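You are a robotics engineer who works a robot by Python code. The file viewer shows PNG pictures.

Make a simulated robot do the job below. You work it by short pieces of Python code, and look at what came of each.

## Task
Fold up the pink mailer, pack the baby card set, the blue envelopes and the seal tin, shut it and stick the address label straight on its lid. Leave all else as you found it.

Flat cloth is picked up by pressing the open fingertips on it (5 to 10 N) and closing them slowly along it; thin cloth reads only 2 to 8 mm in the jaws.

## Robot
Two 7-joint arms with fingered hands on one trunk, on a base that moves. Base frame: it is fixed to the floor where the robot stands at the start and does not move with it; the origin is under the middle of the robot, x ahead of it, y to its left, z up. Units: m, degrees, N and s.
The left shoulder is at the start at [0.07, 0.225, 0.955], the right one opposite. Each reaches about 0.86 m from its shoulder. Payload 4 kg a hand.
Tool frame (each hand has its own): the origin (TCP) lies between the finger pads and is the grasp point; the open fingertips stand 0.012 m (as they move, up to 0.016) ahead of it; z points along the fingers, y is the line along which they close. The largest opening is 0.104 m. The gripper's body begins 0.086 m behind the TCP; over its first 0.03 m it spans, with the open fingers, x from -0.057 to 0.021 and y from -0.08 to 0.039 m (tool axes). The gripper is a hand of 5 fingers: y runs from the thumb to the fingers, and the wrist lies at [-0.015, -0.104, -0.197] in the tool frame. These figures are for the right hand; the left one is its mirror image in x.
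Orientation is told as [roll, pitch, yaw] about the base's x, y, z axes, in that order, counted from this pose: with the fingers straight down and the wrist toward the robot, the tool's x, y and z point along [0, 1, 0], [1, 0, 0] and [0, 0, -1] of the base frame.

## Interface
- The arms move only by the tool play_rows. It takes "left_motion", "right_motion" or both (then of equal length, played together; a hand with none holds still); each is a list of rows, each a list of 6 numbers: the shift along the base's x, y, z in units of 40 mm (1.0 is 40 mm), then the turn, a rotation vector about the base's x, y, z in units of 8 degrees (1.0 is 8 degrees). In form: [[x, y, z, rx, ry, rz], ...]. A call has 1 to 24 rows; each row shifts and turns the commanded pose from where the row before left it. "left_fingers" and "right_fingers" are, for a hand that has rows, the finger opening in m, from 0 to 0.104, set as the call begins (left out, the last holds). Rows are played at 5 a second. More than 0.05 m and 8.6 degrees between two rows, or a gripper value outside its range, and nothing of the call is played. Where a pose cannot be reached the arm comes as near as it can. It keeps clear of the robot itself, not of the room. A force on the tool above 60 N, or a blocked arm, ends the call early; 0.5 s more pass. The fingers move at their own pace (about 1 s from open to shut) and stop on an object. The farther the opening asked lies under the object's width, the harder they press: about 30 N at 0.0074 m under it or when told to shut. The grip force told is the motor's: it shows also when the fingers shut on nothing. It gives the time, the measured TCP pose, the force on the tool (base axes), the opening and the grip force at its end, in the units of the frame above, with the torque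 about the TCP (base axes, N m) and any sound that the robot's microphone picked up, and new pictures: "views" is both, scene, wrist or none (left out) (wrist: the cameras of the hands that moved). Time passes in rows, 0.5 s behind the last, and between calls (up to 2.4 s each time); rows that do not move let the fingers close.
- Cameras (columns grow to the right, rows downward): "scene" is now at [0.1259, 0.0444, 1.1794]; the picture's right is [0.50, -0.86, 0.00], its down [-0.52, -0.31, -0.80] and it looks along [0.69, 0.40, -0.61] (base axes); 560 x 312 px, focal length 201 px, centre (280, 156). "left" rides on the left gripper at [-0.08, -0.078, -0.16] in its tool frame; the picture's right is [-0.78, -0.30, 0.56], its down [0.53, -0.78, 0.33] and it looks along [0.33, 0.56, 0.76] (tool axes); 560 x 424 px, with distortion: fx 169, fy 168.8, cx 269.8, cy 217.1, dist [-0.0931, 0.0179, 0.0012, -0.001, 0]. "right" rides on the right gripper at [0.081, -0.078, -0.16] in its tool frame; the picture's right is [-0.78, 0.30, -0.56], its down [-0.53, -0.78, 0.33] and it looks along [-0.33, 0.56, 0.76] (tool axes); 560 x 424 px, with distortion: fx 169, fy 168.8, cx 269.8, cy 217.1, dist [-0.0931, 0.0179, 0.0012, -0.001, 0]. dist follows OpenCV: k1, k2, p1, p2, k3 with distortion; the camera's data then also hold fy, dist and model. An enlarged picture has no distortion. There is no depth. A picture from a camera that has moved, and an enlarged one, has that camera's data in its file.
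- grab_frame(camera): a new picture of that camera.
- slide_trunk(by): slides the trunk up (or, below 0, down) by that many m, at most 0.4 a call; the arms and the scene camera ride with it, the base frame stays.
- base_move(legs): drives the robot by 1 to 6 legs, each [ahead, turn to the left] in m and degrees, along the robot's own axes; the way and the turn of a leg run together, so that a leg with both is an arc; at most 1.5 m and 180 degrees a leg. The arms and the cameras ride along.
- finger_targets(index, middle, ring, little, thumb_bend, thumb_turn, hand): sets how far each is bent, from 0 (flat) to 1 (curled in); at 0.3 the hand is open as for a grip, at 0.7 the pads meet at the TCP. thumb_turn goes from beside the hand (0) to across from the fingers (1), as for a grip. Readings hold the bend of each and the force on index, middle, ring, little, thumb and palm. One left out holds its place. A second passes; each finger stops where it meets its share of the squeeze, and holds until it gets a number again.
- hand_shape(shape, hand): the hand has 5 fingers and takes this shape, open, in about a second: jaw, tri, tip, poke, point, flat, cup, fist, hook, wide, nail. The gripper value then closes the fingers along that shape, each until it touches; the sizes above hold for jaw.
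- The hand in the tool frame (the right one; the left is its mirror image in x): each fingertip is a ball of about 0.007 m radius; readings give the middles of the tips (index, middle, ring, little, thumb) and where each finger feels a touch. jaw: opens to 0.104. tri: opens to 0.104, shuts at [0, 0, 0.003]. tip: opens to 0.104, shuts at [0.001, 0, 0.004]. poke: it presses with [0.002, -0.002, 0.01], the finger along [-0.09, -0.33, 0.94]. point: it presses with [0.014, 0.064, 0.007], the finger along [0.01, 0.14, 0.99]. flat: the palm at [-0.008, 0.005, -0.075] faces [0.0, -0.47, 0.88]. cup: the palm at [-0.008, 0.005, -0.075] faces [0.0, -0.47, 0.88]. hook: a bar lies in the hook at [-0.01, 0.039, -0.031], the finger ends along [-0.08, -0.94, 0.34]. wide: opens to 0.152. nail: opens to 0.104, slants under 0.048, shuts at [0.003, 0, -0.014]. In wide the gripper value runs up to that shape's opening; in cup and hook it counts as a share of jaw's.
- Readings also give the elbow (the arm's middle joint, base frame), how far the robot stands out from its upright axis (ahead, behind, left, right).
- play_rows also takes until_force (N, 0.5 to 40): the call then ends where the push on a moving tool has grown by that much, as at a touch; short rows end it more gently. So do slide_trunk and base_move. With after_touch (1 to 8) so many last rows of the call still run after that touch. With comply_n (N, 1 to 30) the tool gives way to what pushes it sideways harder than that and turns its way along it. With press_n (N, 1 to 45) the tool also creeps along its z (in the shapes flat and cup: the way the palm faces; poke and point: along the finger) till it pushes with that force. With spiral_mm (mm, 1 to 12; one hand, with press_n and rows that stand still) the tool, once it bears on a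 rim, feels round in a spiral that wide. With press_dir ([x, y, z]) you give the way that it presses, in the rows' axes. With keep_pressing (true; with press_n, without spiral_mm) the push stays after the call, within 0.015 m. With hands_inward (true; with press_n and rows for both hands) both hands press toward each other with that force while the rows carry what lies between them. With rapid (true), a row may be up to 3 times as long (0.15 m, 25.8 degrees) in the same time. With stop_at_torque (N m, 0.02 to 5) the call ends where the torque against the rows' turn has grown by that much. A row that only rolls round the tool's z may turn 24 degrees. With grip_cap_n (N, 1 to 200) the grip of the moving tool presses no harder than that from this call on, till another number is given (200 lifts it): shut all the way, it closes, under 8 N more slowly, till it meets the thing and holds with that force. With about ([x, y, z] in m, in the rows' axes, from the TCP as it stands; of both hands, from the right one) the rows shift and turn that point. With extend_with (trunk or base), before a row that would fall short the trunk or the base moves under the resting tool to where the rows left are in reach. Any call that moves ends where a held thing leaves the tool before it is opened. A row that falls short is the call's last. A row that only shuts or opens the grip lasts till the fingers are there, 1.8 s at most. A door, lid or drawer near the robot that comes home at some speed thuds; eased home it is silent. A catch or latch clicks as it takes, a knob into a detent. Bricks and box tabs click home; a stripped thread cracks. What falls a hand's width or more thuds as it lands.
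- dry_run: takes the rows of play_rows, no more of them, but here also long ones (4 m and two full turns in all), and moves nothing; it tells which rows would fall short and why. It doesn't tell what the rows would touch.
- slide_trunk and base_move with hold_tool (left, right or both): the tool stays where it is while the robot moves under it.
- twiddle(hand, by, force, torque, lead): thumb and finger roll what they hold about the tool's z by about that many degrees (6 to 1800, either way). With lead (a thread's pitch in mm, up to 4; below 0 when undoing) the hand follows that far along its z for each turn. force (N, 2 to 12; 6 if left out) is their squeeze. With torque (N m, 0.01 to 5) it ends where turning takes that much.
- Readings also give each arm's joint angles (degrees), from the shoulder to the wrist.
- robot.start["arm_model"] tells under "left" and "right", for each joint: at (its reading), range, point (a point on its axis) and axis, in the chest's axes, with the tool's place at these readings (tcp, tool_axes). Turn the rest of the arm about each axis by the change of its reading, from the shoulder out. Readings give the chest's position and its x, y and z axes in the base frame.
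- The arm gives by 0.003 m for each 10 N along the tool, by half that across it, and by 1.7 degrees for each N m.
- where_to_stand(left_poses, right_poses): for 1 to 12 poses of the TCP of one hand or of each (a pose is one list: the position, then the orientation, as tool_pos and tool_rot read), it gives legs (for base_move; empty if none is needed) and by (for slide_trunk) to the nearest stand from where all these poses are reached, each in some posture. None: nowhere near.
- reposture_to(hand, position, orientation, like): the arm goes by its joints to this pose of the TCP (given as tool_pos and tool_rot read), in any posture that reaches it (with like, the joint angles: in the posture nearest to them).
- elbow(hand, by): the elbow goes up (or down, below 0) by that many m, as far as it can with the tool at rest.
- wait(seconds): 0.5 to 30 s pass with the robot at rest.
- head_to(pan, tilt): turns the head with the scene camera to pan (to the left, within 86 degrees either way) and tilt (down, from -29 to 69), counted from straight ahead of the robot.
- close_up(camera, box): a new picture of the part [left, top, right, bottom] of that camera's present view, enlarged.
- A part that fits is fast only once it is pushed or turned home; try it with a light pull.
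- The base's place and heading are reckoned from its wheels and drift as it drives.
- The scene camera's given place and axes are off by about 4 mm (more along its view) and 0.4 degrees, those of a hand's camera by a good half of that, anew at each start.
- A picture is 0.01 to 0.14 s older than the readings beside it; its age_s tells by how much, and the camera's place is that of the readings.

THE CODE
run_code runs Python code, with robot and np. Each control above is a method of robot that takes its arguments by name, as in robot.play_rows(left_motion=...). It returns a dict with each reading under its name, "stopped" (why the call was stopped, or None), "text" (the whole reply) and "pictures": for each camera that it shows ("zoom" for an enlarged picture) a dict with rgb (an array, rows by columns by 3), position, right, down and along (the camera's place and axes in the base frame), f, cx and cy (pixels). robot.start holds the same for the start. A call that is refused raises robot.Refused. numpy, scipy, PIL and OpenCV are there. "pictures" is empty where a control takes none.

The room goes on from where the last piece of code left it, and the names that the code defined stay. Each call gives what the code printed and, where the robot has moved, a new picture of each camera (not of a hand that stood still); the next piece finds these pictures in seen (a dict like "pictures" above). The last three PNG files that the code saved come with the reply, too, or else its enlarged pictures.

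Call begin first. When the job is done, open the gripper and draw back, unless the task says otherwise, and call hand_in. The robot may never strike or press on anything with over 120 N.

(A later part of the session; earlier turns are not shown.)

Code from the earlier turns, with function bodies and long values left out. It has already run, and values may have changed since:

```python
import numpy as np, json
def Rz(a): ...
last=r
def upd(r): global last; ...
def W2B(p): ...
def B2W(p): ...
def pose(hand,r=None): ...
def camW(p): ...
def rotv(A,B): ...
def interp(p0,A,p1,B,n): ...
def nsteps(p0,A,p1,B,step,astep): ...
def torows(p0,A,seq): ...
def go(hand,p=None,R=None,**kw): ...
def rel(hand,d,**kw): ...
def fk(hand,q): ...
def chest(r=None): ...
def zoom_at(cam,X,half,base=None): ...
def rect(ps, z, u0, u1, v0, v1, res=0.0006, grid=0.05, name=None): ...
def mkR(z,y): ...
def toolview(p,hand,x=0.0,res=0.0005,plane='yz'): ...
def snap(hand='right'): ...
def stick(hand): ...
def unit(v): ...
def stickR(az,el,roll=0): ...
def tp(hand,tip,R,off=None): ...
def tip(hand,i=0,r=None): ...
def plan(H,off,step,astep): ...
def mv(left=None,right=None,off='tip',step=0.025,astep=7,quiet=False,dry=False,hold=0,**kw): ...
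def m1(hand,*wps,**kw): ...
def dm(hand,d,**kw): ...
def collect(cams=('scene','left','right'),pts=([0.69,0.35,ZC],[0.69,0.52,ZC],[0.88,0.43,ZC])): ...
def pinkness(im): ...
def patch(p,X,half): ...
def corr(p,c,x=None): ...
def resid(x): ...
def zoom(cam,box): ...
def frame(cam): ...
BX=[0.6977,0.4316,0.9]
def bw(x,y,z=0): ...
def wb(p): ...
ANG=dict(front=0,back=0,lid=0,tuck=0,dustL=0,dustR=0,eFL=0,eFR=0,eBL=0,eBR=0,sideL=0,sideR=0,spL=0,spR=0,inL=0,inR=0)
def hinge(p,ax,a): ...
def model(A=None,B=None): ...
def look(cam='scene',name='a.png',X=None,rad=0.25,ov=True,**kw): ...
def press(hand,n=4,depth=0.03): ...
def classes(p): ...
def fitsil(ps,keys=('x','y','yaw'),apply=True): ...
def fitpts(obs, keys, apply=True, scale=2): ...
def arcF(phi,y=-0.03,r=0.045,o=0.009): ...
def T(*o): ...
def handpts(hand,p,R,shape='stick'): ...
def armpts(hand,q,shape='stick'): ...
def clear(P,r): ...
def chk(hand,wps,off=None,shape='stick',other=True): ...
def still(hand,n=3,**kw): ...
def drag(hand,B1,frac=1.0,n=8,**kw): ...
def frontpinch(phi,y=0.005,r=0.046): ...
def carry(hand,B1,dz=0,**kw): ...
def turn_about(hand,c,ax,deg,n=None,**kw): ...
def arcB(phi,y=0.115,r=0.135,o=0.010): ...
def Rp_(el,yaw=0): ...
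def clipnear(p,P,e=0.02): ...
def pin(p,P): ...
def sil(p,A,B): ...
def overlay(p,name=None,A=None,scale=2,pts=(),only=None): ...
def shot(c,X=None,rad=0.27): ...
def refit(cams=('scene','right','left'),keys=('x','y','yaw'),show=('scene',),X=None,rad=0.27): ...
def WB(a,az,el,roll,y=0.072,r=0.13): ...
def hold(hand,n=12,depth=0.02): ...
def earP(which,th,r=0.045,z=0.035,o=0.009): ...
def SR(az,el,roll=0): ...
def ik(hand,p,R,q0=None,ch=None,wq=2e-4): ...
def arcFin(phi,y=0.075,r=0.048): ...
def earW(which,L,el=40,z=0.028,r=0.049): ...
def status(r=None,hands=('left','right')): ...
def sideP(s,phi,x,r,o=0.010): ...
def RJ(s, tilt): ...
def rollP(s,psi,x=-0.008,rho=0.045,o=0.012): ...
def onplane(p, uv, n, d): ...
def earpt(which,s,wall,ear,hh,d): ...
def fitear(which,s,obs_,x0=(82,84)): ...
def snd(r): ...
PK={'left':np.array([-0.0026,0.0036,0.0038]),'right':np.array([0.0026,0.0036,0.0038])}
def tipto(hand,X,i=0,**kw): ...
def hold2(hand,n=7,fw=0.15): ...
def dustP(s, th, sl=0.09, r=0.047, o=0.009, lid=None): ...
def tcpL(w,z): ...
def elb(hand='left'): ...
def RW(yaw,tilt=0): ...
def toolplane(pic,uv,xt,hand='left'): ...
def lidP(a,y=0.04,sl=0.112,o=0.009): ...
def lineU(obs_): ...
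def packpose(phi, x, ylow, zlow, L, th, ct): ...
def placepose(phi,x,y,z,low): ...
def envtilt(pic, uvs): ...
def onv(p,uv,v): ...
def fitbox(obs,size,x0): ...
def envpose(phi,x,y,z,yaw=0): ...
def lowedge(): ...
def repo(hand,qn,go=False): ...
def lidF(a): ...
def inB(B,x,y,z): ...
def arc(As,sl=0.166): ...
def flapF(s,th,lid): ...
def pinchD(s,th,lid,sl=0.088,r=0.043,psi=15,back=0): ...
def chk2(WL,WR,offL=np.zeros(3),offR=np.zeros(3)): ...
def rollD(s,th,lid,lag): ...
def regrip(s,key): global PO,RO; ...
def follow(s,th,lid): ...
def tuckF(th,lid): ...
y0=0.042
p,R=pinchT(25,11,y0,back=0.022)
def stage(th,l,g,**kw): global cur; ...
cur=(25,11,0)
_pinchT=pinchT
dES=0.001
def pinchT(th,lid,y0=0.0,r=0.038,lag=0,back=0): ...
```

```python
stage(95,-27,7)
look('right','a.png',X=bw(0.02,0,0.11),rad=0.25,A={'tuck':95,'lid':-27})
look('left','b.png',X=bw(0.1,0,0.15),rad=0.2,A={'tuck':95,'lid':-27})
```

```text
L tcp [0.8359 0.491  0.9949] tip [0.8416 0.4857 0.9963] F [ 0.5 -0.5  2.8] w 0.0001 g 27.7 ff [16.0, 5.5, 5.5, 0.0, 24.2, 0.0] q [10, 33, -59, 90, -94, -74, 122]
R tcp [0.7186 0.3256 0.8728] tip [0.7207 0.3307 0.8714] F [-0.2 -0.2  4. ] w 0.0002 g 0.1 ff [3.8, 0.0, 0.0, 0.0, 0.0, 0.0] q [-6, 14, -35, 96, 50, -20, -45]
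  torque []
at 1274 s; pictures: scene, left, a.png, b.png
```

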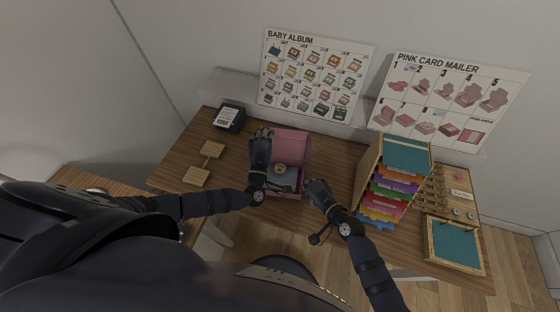

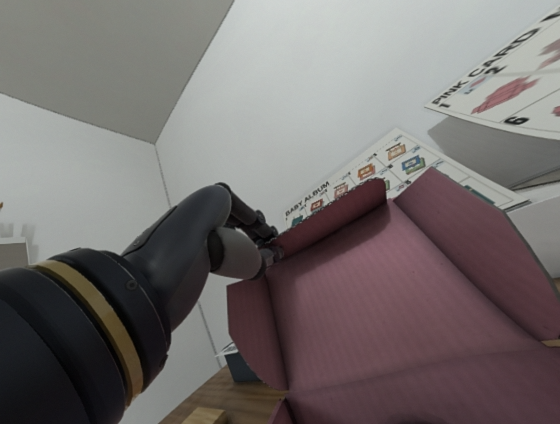

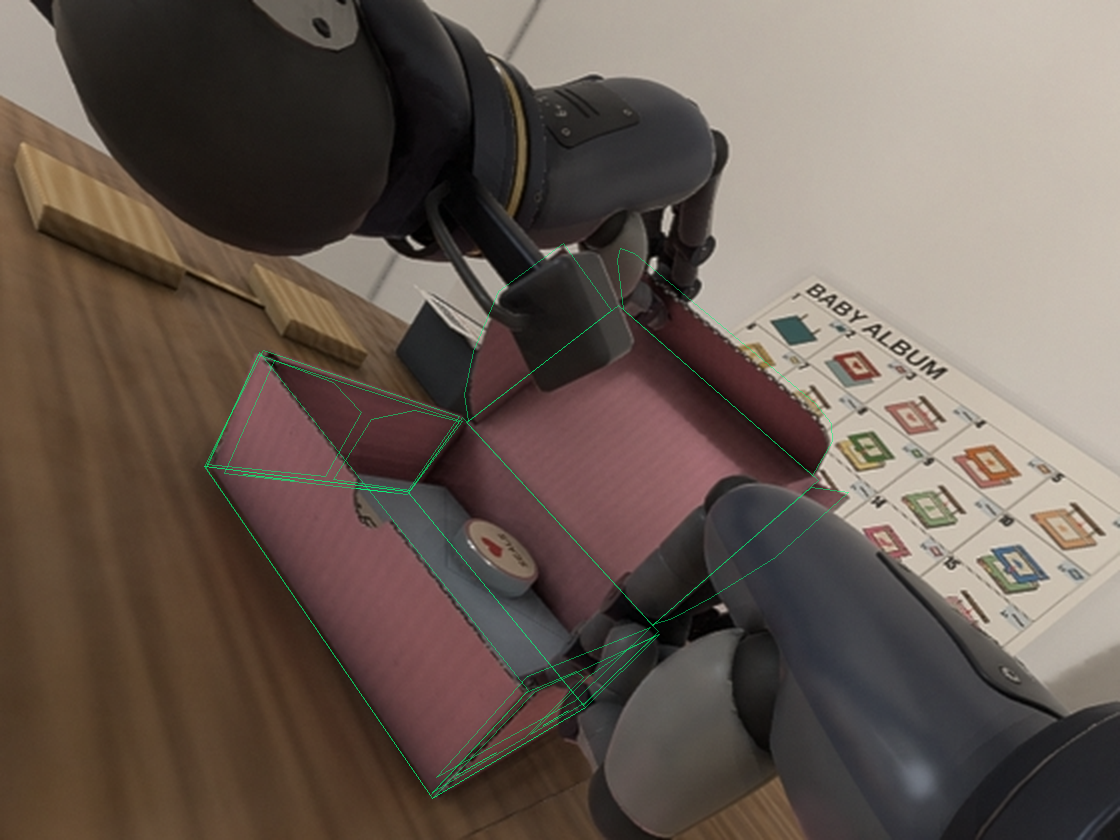

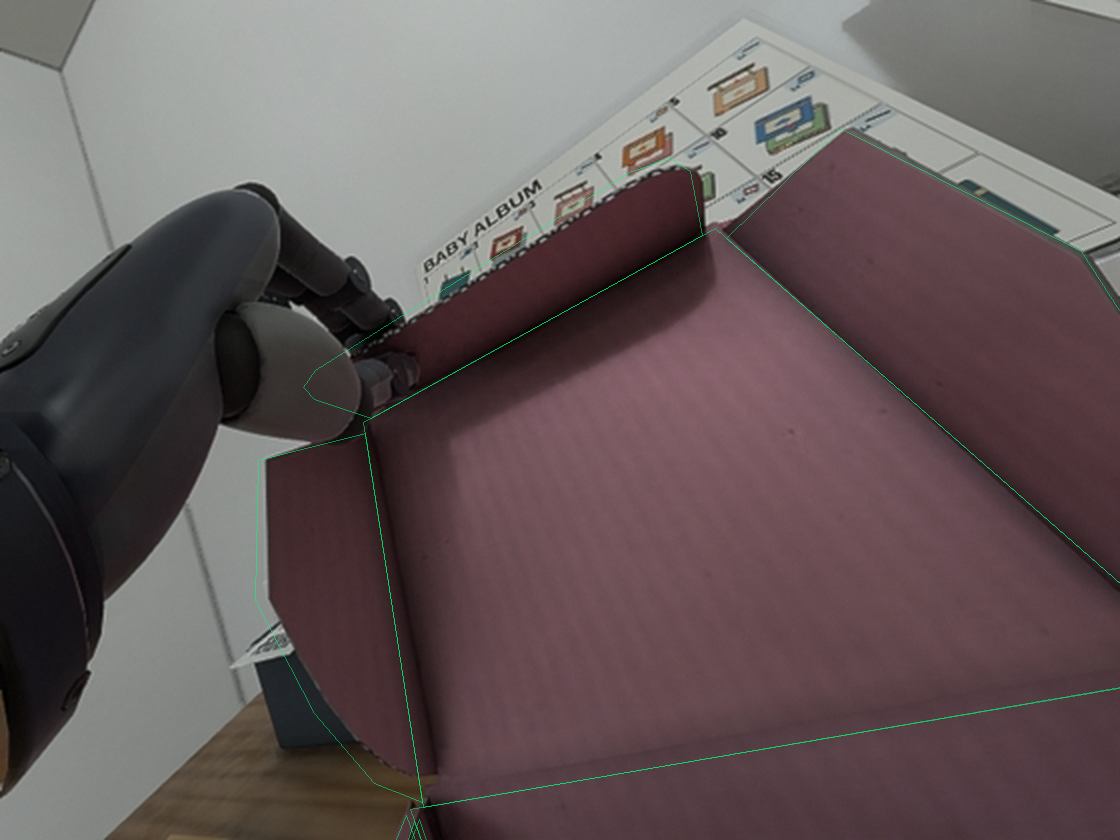

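```python
stage(104,-28,7)
look('left','b.png',X=bw(0.1,0,0.15),rad=0.2,A={'tuck':104,'lid':-28})
stage(88,-24,3)
stage(73,-12,0)
look('right','a.png',X=bw(0.02,0,0.11),rad=0.25,A={'tuck':73,'lid':-12})
WL=[pinchT(73,l,y0) for l in (-12,0,10,20,26)]
chk2(WL,[pose('right')])
```

```text
L tcp [0.8354 0.4903 0.9911] tip [0.8409 0.485  0.9931] F [-1.2  1.7  1. ] w 0.0001 g 28.1 ff [16.0, 5.3, 5.3, 0.0, 24.3, 0.0] q [11, 30, -60, 81, -102, -81, 128]
R tcp [0.7187 0.3257 0.8729] tip [0.7202 0.3311 0.8707] F [ 0.5 -0.2  4.5] w 0.0002 g 0.1 ff [3.8, 0.0, 0.0, 0.0, 0.0, 0.1] q [-6, 14, -35, 96, 50, -20, -45]
  torque []
L tcp [0.8302 0.4882 1.003 ] tip [0.8361 0.483  1.0037] F [-0.3  1.7  2.8] w 0.0001 g 27.4 ff [16.3, 5.5, 5.3, 0.0, 24.5, 0.1] q [7, 35, -56, 99, -85, -70, 112]
R tcp [0.7187 0.3257 0.8731] tip [0.7202 0.3311 0.8709] F [ 1.1 -0.3  4.7] w 0.0002 g 0.1 ff [3.9, 0.0, 0.0, 0.0, 0.0, 0.0] q [-6, 14, -35, 96, 50, -20, -45]
  torque []
L tcp [0.8055 0.4843 1.0123] tip [0.8112 0.4779 1.0128] F [-0.6  1.2  2.5] w 0.0001 g 28.2 ff [17.4, 4.8, 4.5, 0.1, 25.4, 0.0] q [5, 38, -56, 109, -76, -70, 104]
R tcp [0.7188 0.3254 0.8729] tip [0.7203 0.3308 0.8707] F [-0.  -0.3  4.2] w 0.0002 g 0.2 ff [4.5, 0.1, 0.1, 0.0, 0.0, 0.0] q [-6, 14, -35, 96, 50, -20, -45]
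  torque []
[5, 38, -56, 109, -76, -70, 104] [-6, 14, -35, 96, 50, -20, -45] 0.000 0.000 gap 0.075 (np.int64(13), np.int64(18)) {} {}
[3, 36, -60, 101, -94, -78, 114] [-6, 14, -35, 96, 50, -20, -45] 0.000 0.000 gap 0.067 (np.int64(13), np.int64(13)) {} {}
[3, 33, -64, 92, -106, -87, 122] [-6, 14, -35, 96, 50, -20, -45] 0.000 0.000 gap 0.065 (np.int64(13), np.int64(13)) {} {}
[4, 29, -66, 80, -115, -98, 128] [-6, 14, -35, 96, 50, -20, -45] 0.000 0.000 gap 0.082 (np.int64(13), np.int64(13)) {} {}
[5, 25, -67, 71, -119, -104, 132] [-6, 14, -35, 96, 50, -20, -45] 0.000 0.000 gap 0.092 (np.int64(13), np.int64(21)) {'table': (0.019, 12)} {}
at 1277 s; pictures: scene, left, b.png, a.png
```

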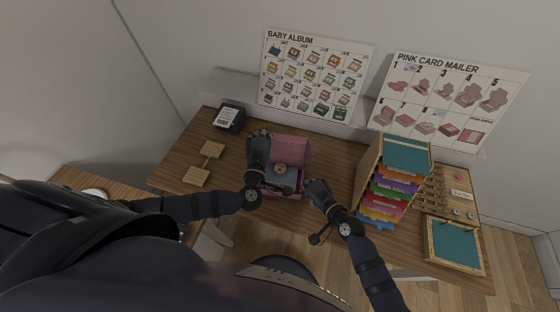

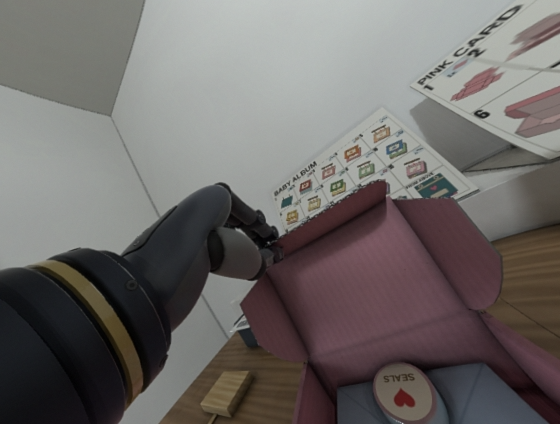

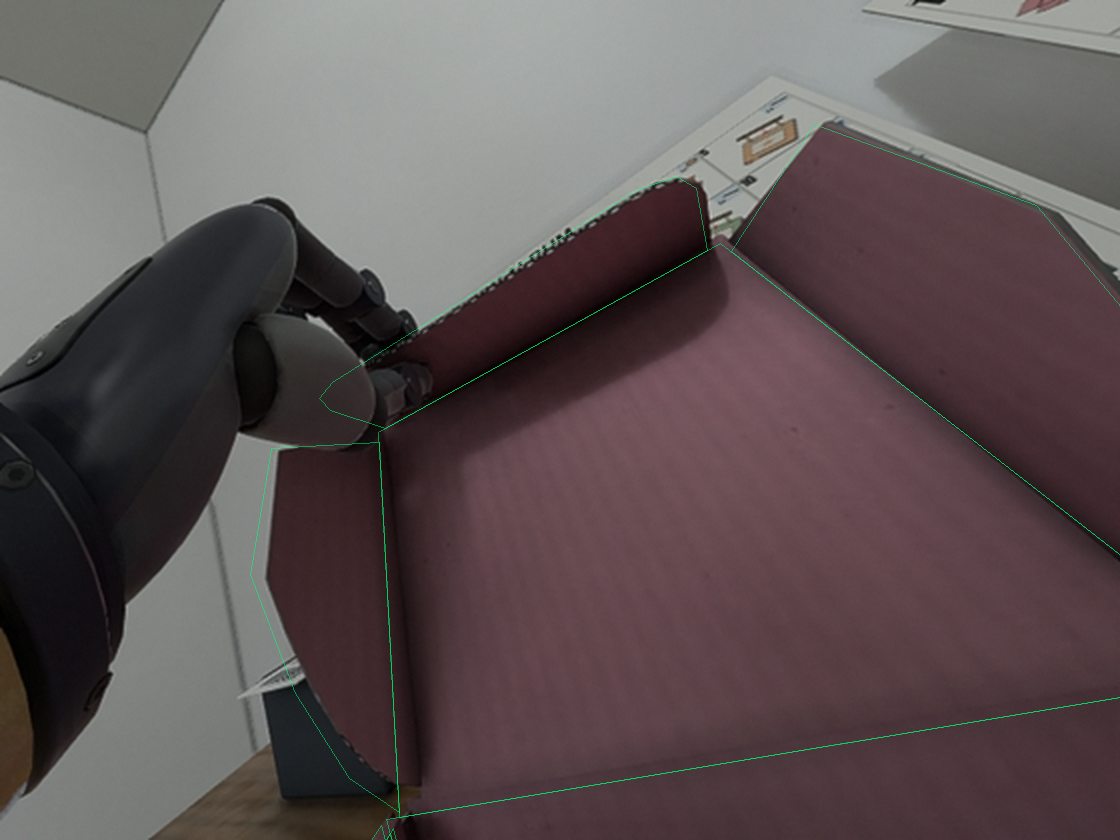

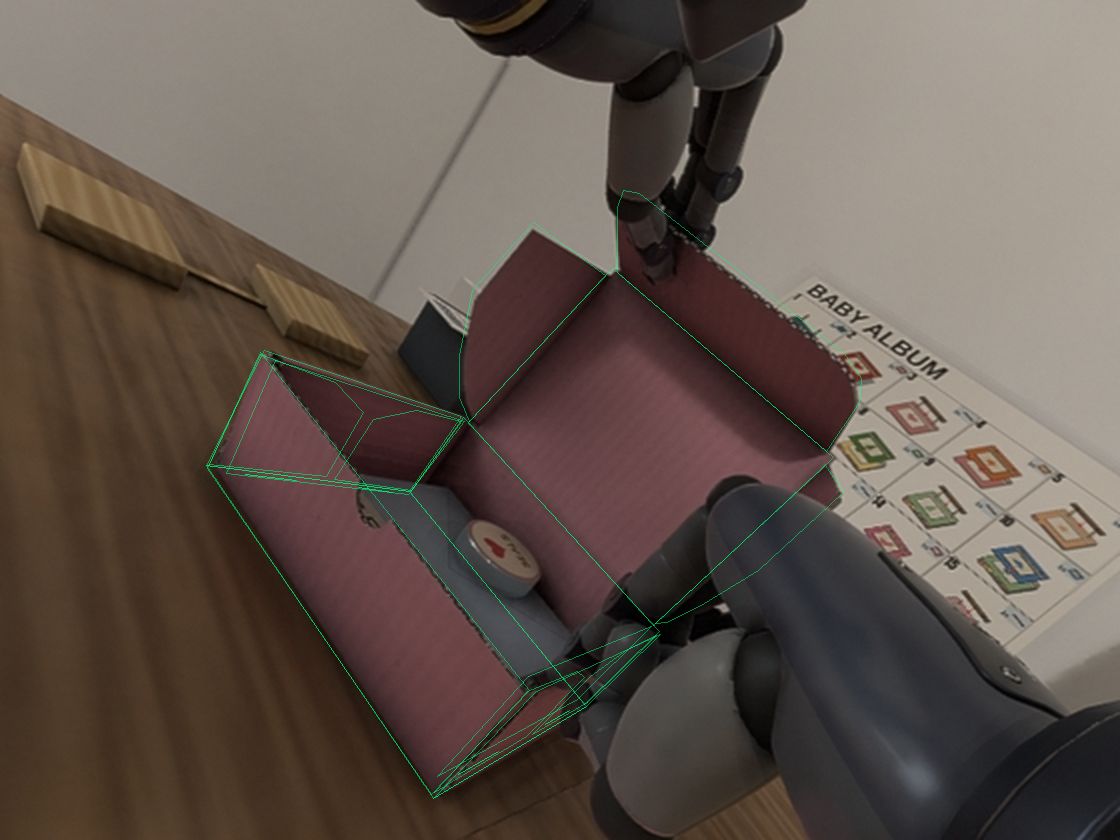

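```python
stage(70,3,0)
still('left',5,left_fingers=0.04)
p,R=pinchT(70,3,y0,back=0.055)
m1('left',(p,R),off='tcp',step=0.012)
ANG.update(tuck=70,lid=5)
ps=refit(keys=('x','y','yaw','lid','tuck','dustL','dustR'),show=('right','left','scene'),X=bw(0.03,0,0.1))
print(BX,{k:round(float(ANG[k]),1) for k in ('lid','tuck','dustL','dustR')})
```

```text
L tcp [0.7706 0.478  1.0098] tip [0.776  0.4715 1.0111] F [-0.5  1.1  0.5] w 0.0001 g 28.0 ff [16.8, 4.2, 4.2, 0.1, 25.4, 0.1] q [2, 36, -60, 102, -95, -78, 114]
R tcp [0.719  0.3255 0.8731] tip [0.7203 0.3304 0.8706] F [0.7 0.1 4.2] w 0.0002 g 0.1 ff [4.5, 0.1, 0.1, 0.0, 0.0, 0.1] q [-6, 14, -35, 96, 50, -20, -45]
  torque []
L tcp [0.7705 0.4781 1.0099] tip [0.7835 0.4746 1.035 ] F [-0.1  0.2  0. ] w 0.039 g 0.0 ff [0.0, 0.0, 0.0, 0.1, 0.0, 0.0] q [2, 36, -60, 102, -95, -78, 114]
L tcp [0.7206 0.4667 1.0252] tip [0.7337 0.4634 1.0502] F [ 0.2 -0.1  0.7] w 0.039 g 0.0 ff [0.0, 0.0, 0.0, 0.0, 0.0, 0.1] q [-4, 37, -62, 110, -99, -82, 109]
fit [ 0.7567  0.4313 10.4552] {'lid': np.float64(1.0), 'tuck': np.float64(68.7), 'dustL': np.float64(75.3), 'dustR': np.float64(67.5)} 4349.0
[np.float64(0.7567418285019056), np.float64(0.4313048213649011), np.float64(10.455153783485942)] {'lid': 1.0, 'tuck': 68.7, 'dustL': 75.3, 'dustR': 67.5}
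at 1283 s; pictures: scene, left, a.png, b.png, c.png
```

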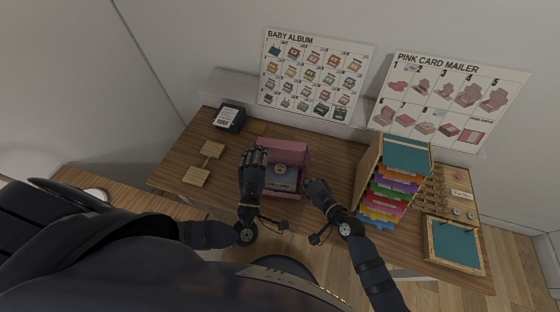

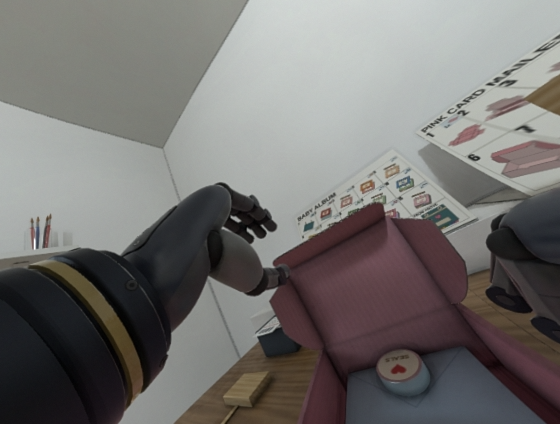

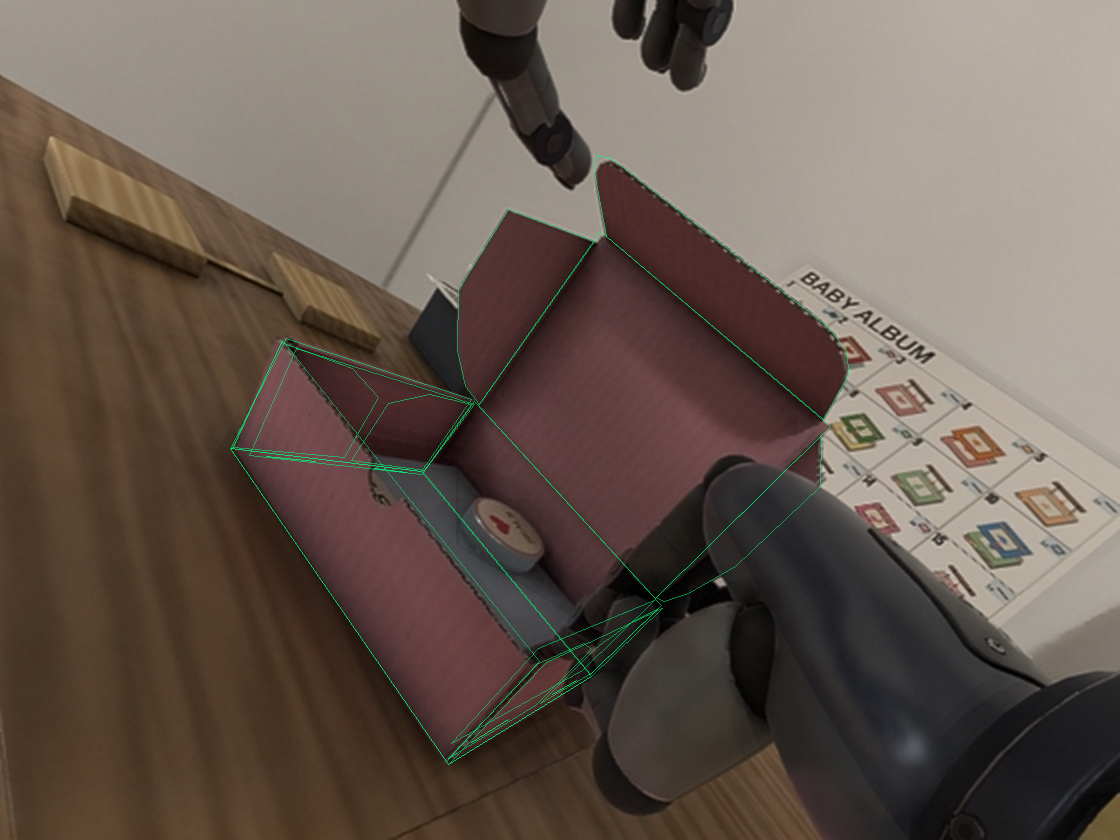

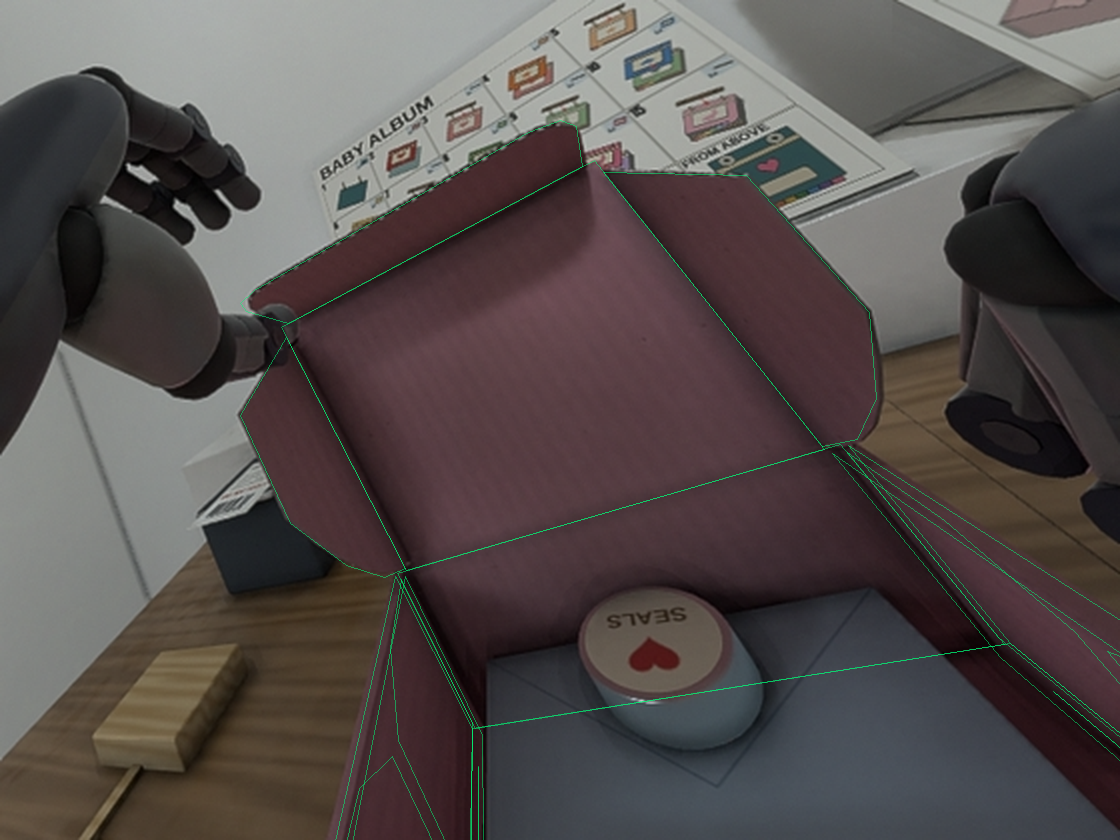

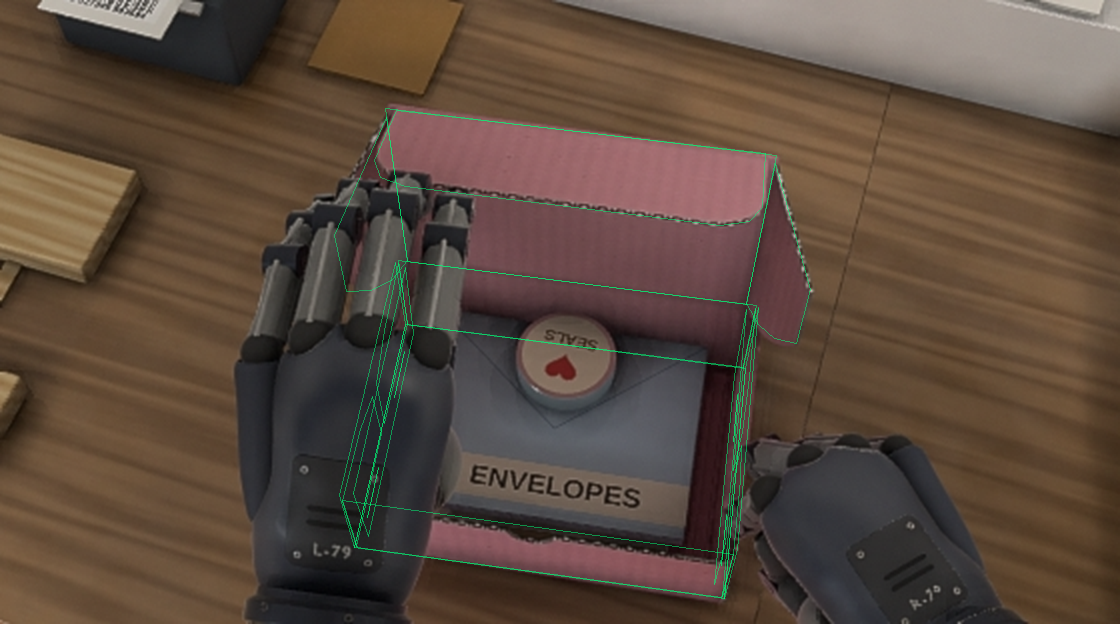

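```python
def WC(s,el,yaw,lids=(1,15,30,45,60),th=98,r=0.026,sl=0.10):
    return [(dustP(s,th,sl=sl,r=r,o=-0.0085,lid=l),Rp_(el,BX[2]-s*yaw)) for l in lids]
for el,yl,yr in ((35,55,45),(42,55,50),(35,65,40)):
    print(el,yl,yr)
    chk2(WC(1,el,yl),WC(-1,el,yr),PK['left'],PK['right'])
print([wb(p).round(3) for p,_ in WC(1,35,55)])
print(np.round(last['right_fingertips'],3))
```

```text
35 55 45
[72, 56, -146, 91, -100, -72, 171] [7, 10, -29, 83, 114, -31, -103] 0.003 0.000 gap 0.235 (np.int64(18), np.int64(18)) {} {'rack2': (0.007, 12), 'rack3': (0.029, 12)}
[69, 56, -146, 91, -101, -73, 171] [3, 10, -28, 86, 115, -31, -105] 0.000 0.000 gap 0.238 (np.int64(18), np.int64(18)) {} {'rack2': (0.016, 12)}
[65, 55, -146, 90, -101, -76, 169] [-1, 10, -26, 86, 116, -33, -110] 0.000 0.000 gap 0.238 (np.int64(18), np.int64(18)) {} {'rack2': (0.03, 12)}
[61, 53, -145, 88, -100, -79, 167] [-4, 8, -24, 84, 118, -36, -115] 0.000 0.000 gap 0.238 (np.int64(18), np.int64(18)) {} {'rack2': (0.039, 16)}
[56, 50, -145, 83, -99, -82, 167] [-5, 6, -22, 79, 120, -40, -120] 0.000 0.000 gap 0.238 (np.int64(18), np.int64(18)) {} {'rack': (0.037, 12)}
42 55 50
[77, 60, -146, 96, -100, -61, 171] [9, 9, -26, 85, 94, -37, -84] 0.002 0.000 gap 0.226 (np.int64(18), np.int64(18)) {} {'rack2': (0.024, 12), 'rack3': (0.009, 12)}
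[74, 60, -146, 96, -101, -62, 170] [5, 10, -26, 88, 95, -37, -86] 0.000 0.000 gap 0.228 (np.int64(18), np.int64(18)) {} {'rack2': (0.022, 12), 'rack3': (0.031, 12)}
[70, 59, -146, 96, -101, -65, 167] [2, 10, -25, 89, 97, -37, -90] 0.000 0.000 gap 0.228 (np.int64(18), np.int64(18)) {} {'rack2': (0.023, 12)}
[65, 57, -145, 94, -100, -68, 166] [-1, 9, -24, 87, 99, -39, -96] 0.000 0.000 gap 0.228 (np.int64(18), np.int64(18)) {} {'rack2': (0.028, 12)}
[60, 54, -145, 90, -99, -72, 165] [-3, 7, -22, 83, 102, -41, -103] 0.000 0.000 gap 0.228 (np.int64(18), np.int64(18)) {} {'rack2': (0.033, 16)}
35 65 40
[73, 56, -146, 89, -106, -70, 171] [3, 7, -26, 86, 110, -27, -103] 0.012 0.000 gap 0.226 (np.int64(18), np.int64(18)) {} {'rack2': (0.021, 12)}
[70, 56, -146, 89, -108, -72, 171] [-1, 7, -25, 88, 111, -28, -106] 0.009 0.000 gap 0.229 (np.int64(18), np.int64(18)) {} {'rack2': (0.033, 12)}
[67, 55, -146, 88, -109, -75, 171] [-5, 6, -23, 88, 112, -31, -110] 0.007 0.000 gap 0.232 (np.int64(18), np.int64(18)) {} {}
[63, 53, -146, 84, -108, -78, 171] [-7, 5, -21, 86, 115, -34, -116] 0.005 0.000 gap 0.234 (np.int64(18), np.int64(18)) {} {}
[58, 49, -146, 80, -107, -81, 171] [-8, 3, -19, 81, 117, -38, -122] 0.004 0.000 gap 0.235 (np.int64(18), np.int64(18)) {} {}
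[array([0.04 , 0.093, 0.165]), array([0.017, 0.093, 0.155]), array([-0.005,  0.093,  0.139]), array([-0.022,  0.093,  0.118]), array([-0.033,  0.093,  0.093])]
[[ 0.002  0.003  0.004]
 [-0.009 -0.004 -0.047]
 [-0.025 -0.006 -0.056]
 [-0.037 -0.009 -0.062]
 [ 0.006 -0.004 -0.041]]
at 1283 s; pictures: none, as the robot has not moved
```

```python
def chkq(hand,W,q0,off):
    q=np.array(q0,float)
    for p,R in W:
        q,e,ea=ik(hand,p-R@off,R,q0=q);P,r=armpts(hand,q,'x');c,C=chest();pp_,RR,pts,ax=fk(hand,q)
        print(q.round().astype(int).tolist(),'%.3f %.1f'%(e,ea),'elb',(c+C@pts[3]).round(2),clear(P,r))
for el,yl in ((40,40),(40,50),(48,45)):
    print(el,yl,'same branch');chkq('left',WC(1,el,yl,lids=(1,30,60)),last['left_joint angles'],PK['left'])
    print(el,yl,'flipped');chkq('left',WC(1,el,yl,lids=(1,30,60)),[0,30,-50,100,90,50,-60],PK['left'])
```

```text
40 40 same branch
[14, 67, -68, 102, -105, -40, 159] 0.000 0.0 elb [0.43 0.81 1.22] {}
[9, 66, -70, 102, -107, -46, 156] 0.000 0.0 elb [0.41 0.81 1.21] {}
[6, 61, -73, 95, -111, -52, 157] 0.000 0.0 elb [0.41 0.8  1.19] {}
40 40 flipped
[-6, 61, -41, 102, 60, 30, -14] 0.000 0.0 elb [0.38 0.8  1.19] {}
[-12, 60, -43, 102, 59, 36, -17] 0.000 0.0 elb [0.36 0.8  1.19] {}
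[-12, 55, -47, 95, 54, 41, -15] 0.000 0.0 elb [0.36 0.78 1.16] {}
40 50 same branch
[52, 67, -114, 97, -108, -51, 171] 0.000 0.0 elb [0.49 0.81 1.27] {}
[46, 66, -115, 97, -107, -57, 165] 0.000 0.0 elb [0.49 0.81 1.25] {}
[40, 61, -116, 90, -107, -63, 164] 0.000 0.0 elb [0.49 0.8  1.22] {}
40 50 flipped
[9, 66, -57, 96, 47, 36, 5] 0.000 0.0 elb [0.42 0.81 1.21] {}
[2, 65, -57, 97, 48, 40, -2] 0.000 0.0 elb [0.4  0.81 1.21] {}
[0, 60, -60, 90, 45, 45, -3] 0.000 0.0 elb [0.39 0.8  1.18] {}
48 45 same branch
[19, 70, -69, 105, -107, -28, 163] 0.000 0.0 elb [0.43 0.82 1.24] {}
[13, 70, -71, 106, -106, -35, 157] 0.000 0.0 elb [0.42 0.82 1.24] {}
[10, 65, -74, 100, -110, -40, 158] 0.000 0.0 elb [0.42 0.81 1.21] {}
48 45 flipped
[3, 67, -49, 105, 63, 22, -11] 0.000 0.0 elb [0.41 0.82 1.22] {}
[-4, 66, -49, 106, 64, 27, -17] 0.000 0.0 elb [0.39 0.82 1.22] {}
[-5, 62, -53, 100, 59, 33, -16] 0.000 0.0 elb [0.38 0.8  1.19] {}
at 1283 s; pictures: none, as the robot has not moved
```

```python
dm('right',[0.002,-0.004,0.02],step=0.008)
upd(robot.hand_shape(shape='poke',hand='left'))
RL=Rp_(40,BX[2]-40);RR=Rp_(40,BX[2]+42)
sL=dustP(1,75,sl=0.10,r=0.026,o=-0.028);sR=dustP(-1,68,sl=0.10,r=0.026,o=-0.028)
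WL=[(bw(-0.03,0.12,0.22),Rp_(30,BX[2]-15)),(sL+Rz(BX[2])@np.array([-0.015,0.02,0.01]),RL),(sL,RL)]
WR=[(bw(-0.05,-0.125,0.13),Rp_(50,BX[2]+40)),(sR+Rz(BX[2])@np.array([-0.015,-0.015,0.0]),RR),(sR,RR)]
chk2(WL,WR,PK['left'],PK['right'])
print(wb(sL),wb(sR))
```

```text
R tcp [0.7204 0.3213 0.8897] tip [0.7204 0.324  0.8868] F [-0.2  0.2  0.1] w 0.0002 g 0.0 ff [0.0, 0.0, 0.1, 0.0, 0.0, 0.0] q [-7, 13, -33, 100, 47, -24, -42]
[-7, 65, -62, 120, -89, -71, 127] [-3, 25, -38, 104, 72, -15, -56] 0.000 0.000 gap 0.226 (np.int64(13), np.int64(13)) {} {}
[10, 73, -66, 102, -111, -44, 168] [6, 14, -26, 89, 103, -29, -89] 0.000 0.000 gap 0.313 (np.int64(18), np.int64(18)) {} {'rack2': (0.023, 12), 'rack3': (0.007, 16)}
[12, 69, -65, 99, -111, -41, 167] [8, 12, -28, 86, 102, -28, -89] 0.000 0.000 gap 0.278 (np.int64(18), np.int64(18)) {} {'rack2': (0.018, 12), 'rack3': (0.014, 16)}
[0.0491 0.1218 0.165 ] [ 0.0533 -0.1237  0.165 ]
at 1285 s; pictures: scene, right, left
```

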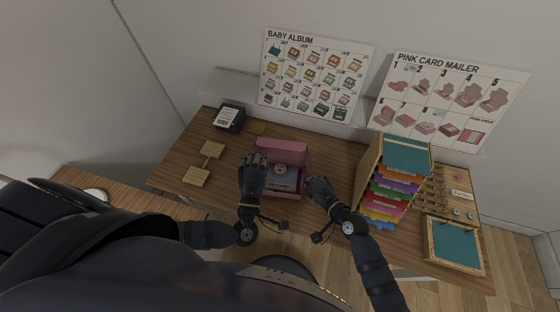

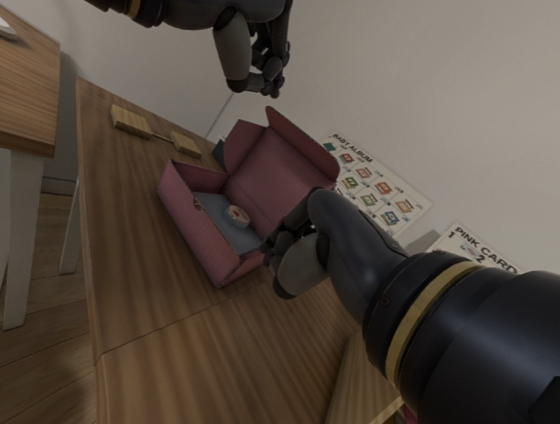

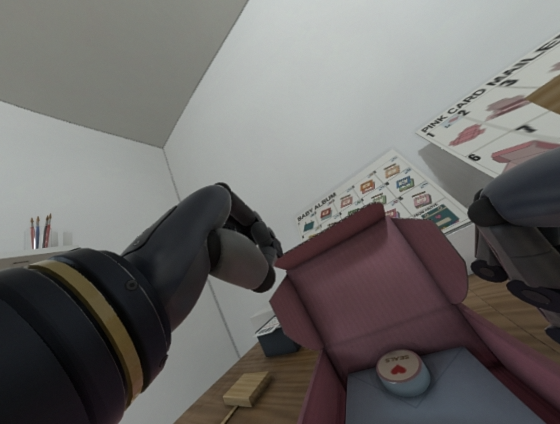

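```python
RL=Rp_(40,BX[2]-36);RR=Rp_(40,BX[2]+30)
WL=[(bw(-0.03,0.12,0.22),Rp_(30,BX[2]-15)),(sL+Rz(BX[2])@np.array([-0.025,0.012,0.01]),RL),(sL,RL)]
WR=[(bw(-0.05,-0.125,0.13),Rp_(50,BX[2]+35)),(sR+Rz(BX[2])@np.array([-0.03,-0.012,0.0]),RR),(sR,RR)]
chk2(WL,WR,PK['left'],PK['right'])
mv(left=WL[:2],right=WR[:2],off=PK,step=0.02,astep=5)
mv(left=WL[2:],right=WR[2:],off=PK,step=0.008,astep=5)
print(wb(tip('left')),wb(tip('right')))
ps=refit(keys=None,show=('scene','right','left'),X=bw(0.03,0,0.1))
```

```text
[-7, 65, -62, 120, -89, -71, 127] [-7, 22, -35, 105, 56, -14, -44] 0.000 0.000 gap 0.209 (np.int64(13), np.int64(13)) {} {}
[6, 72, -64, 106, -103, -45, 158] [-1, 14, -29, 97, 92, -12, -82] 0.000 0.000 gap 0.291 (np.int64(18), np.int64(18)) {} {}
[9, 68, -63, 101, -104, -42, 159] [3, 11, -30, 92, 91, -12, -80] 0.000 0.000 gap 0.267 (np.int64(18), np.int64(18)) {} {}
L tcp [0.7491 0.5747 0.9756] tip [0.7501 0.5704 0.9749] F [-0.2 -0.3  0.6] w 0.0001 g 0.0 ff [0.1, 0.0, 0.1, 0.0, 0.1, 0.0] q [4, 73, -61, 106, -104, -45, 158]
R tcp [0.8021 0.297  0.9669] tip [0.8031 0.3002 0.9648] F [0.8 0.8 0.5] w 0.0002 g 0.1 ff [0.1, 0.0, 0.0, 0.1, 0.1, 0.0] q [7, 24, -44, 98, 65, 2, -44]
L tcp [0.7824 0.5644 0.9687] tip [0.7833 0.5601 0.968 ] F [ 0.3  0.4 -0.1] w 0.0001 g 0.0 ff [0.0, 0.0, 0.0, 0.1, 0.0, 0.0] q [8, 68, -60, 102, -104, -40, 159]
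R tcp [0.8281 0.3142 0.9667] tip [0.8291 0.3174 0.9646] F [-0.2  0.1  0. ] w 0.0002 g 0.0 ff [0.0, 0.0, 0.0, 0.0, 0.0, 0.1] q [13, 22, -48, 92, 66, 4, -42]
[0.0495 0.1218 0.1665] [ 0.0504 -0.1252  0.1631]
at 1290 s; pictures: scene, right, left, a.png, b.png, c.png
```

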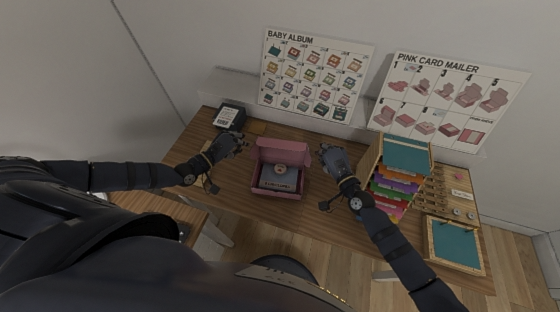

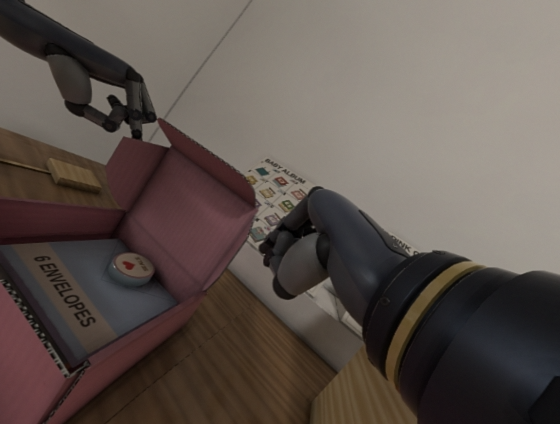

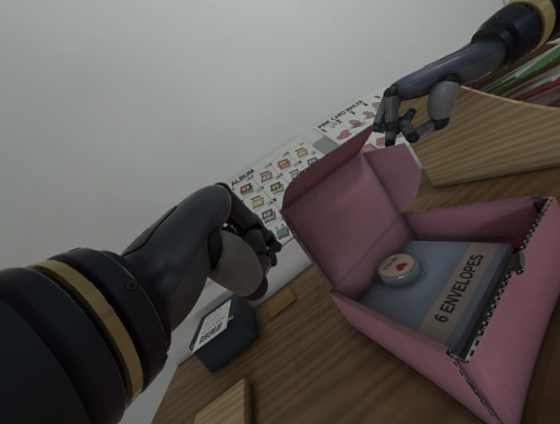

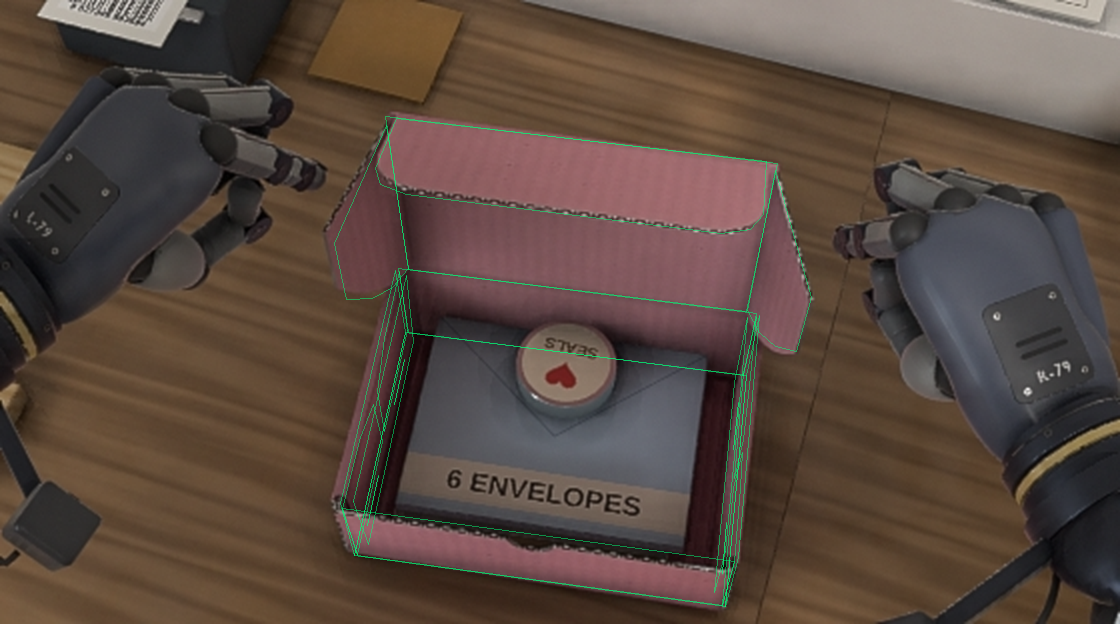

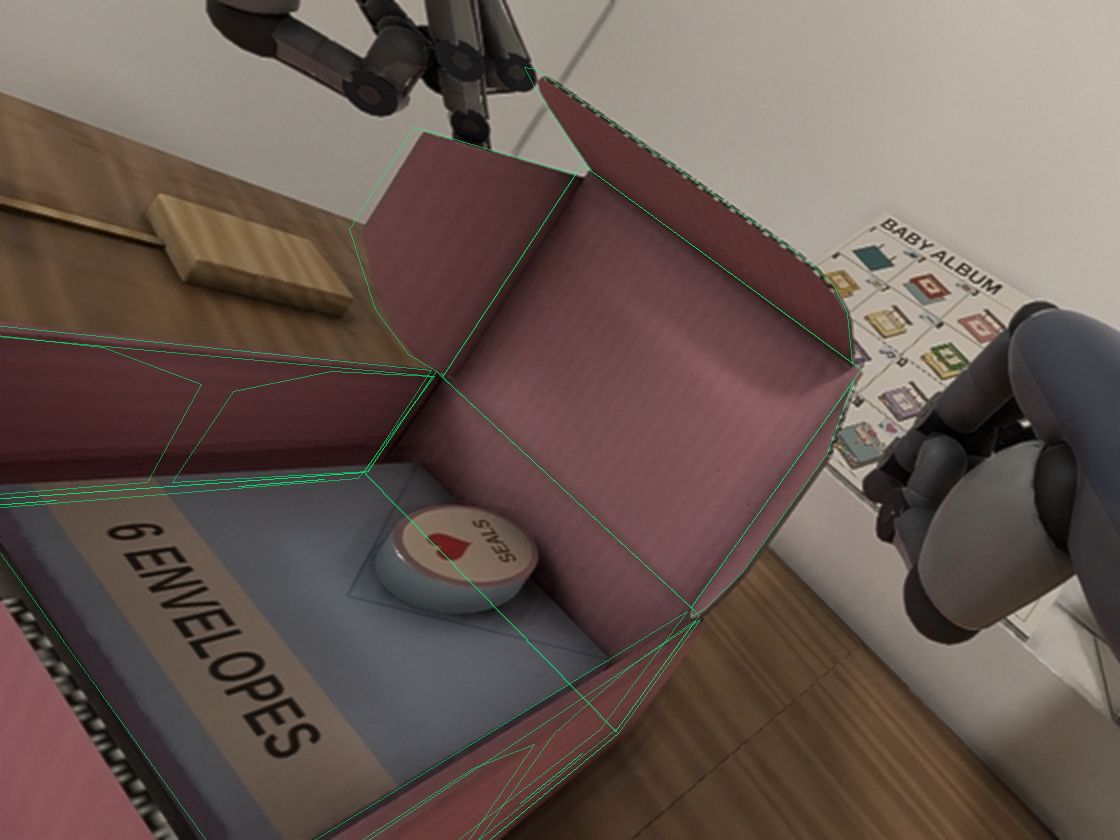

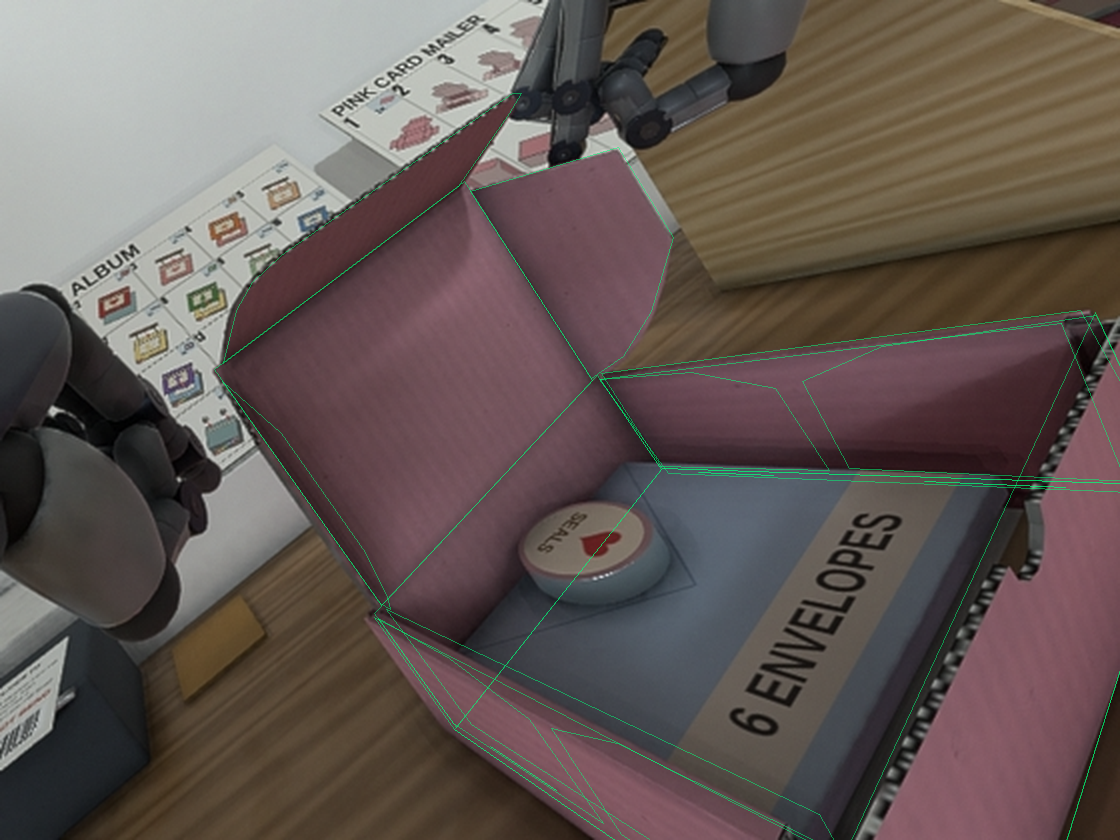

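```python
def cpt(s,th,l,r=0.025,sl=0.098,o=-0.0085): return dustP(s,th,sl=sl,r=r,o=o,lid=l)
seq=[(70,1),(80,3),(90,6),(97,10),(97,16),(97,22)]
WL=[(cpt(1,th,l),RL) for th,l in seq];WR=[(cpt(-1,th,l),RR) for th,l in seq]
r=mv(left=WL,right=WR,off=PK,step=0.004,astep=5)
print(wb(tip('left')),wb(tip('right')))
ANG.update(lid=22,dustL=97,dustR=97)
ps=refit(keys=('x','y','yaw','lid','dustL','dustR'),show=('scene','right','left'),X=bw(0.02,0,0.1))
```

```text
L tcp [0.7421 0.5279 0.9467] tip [0.7436 0.5243 0.9458] F [-0.1 -0.1  0.1] w 0.0001 g 0.1 ff [1.0, 0.1, 0.1, 0.0, 0.0, 0.0] q [2, 64, -61, 105, -102, -44, 149]
R tcp [0.7805 0.3349 0.9484] tip [0.7813 0.3389 0.9475] F [ 0.1 -1.8  0.5] w 0.0002 g 0.1 ff [0.9, 0.1, 0.0, 0.1, 0.0, 0.1] q [4, 19, -46, 95, 62, 5, -45]
[0.004  0.0939 0.1443] [ 0.0074 -0.0953  0.146 ]
fit [0.7561 0.4326 9.4054] {'lid': np.float64(17.9), 'dustL': np.float64(96.7), 'dustR': np.float64(86.0)} 6459.0
at 1294 s; pictures: scene, right, left, a.png, b.png, c.png
```

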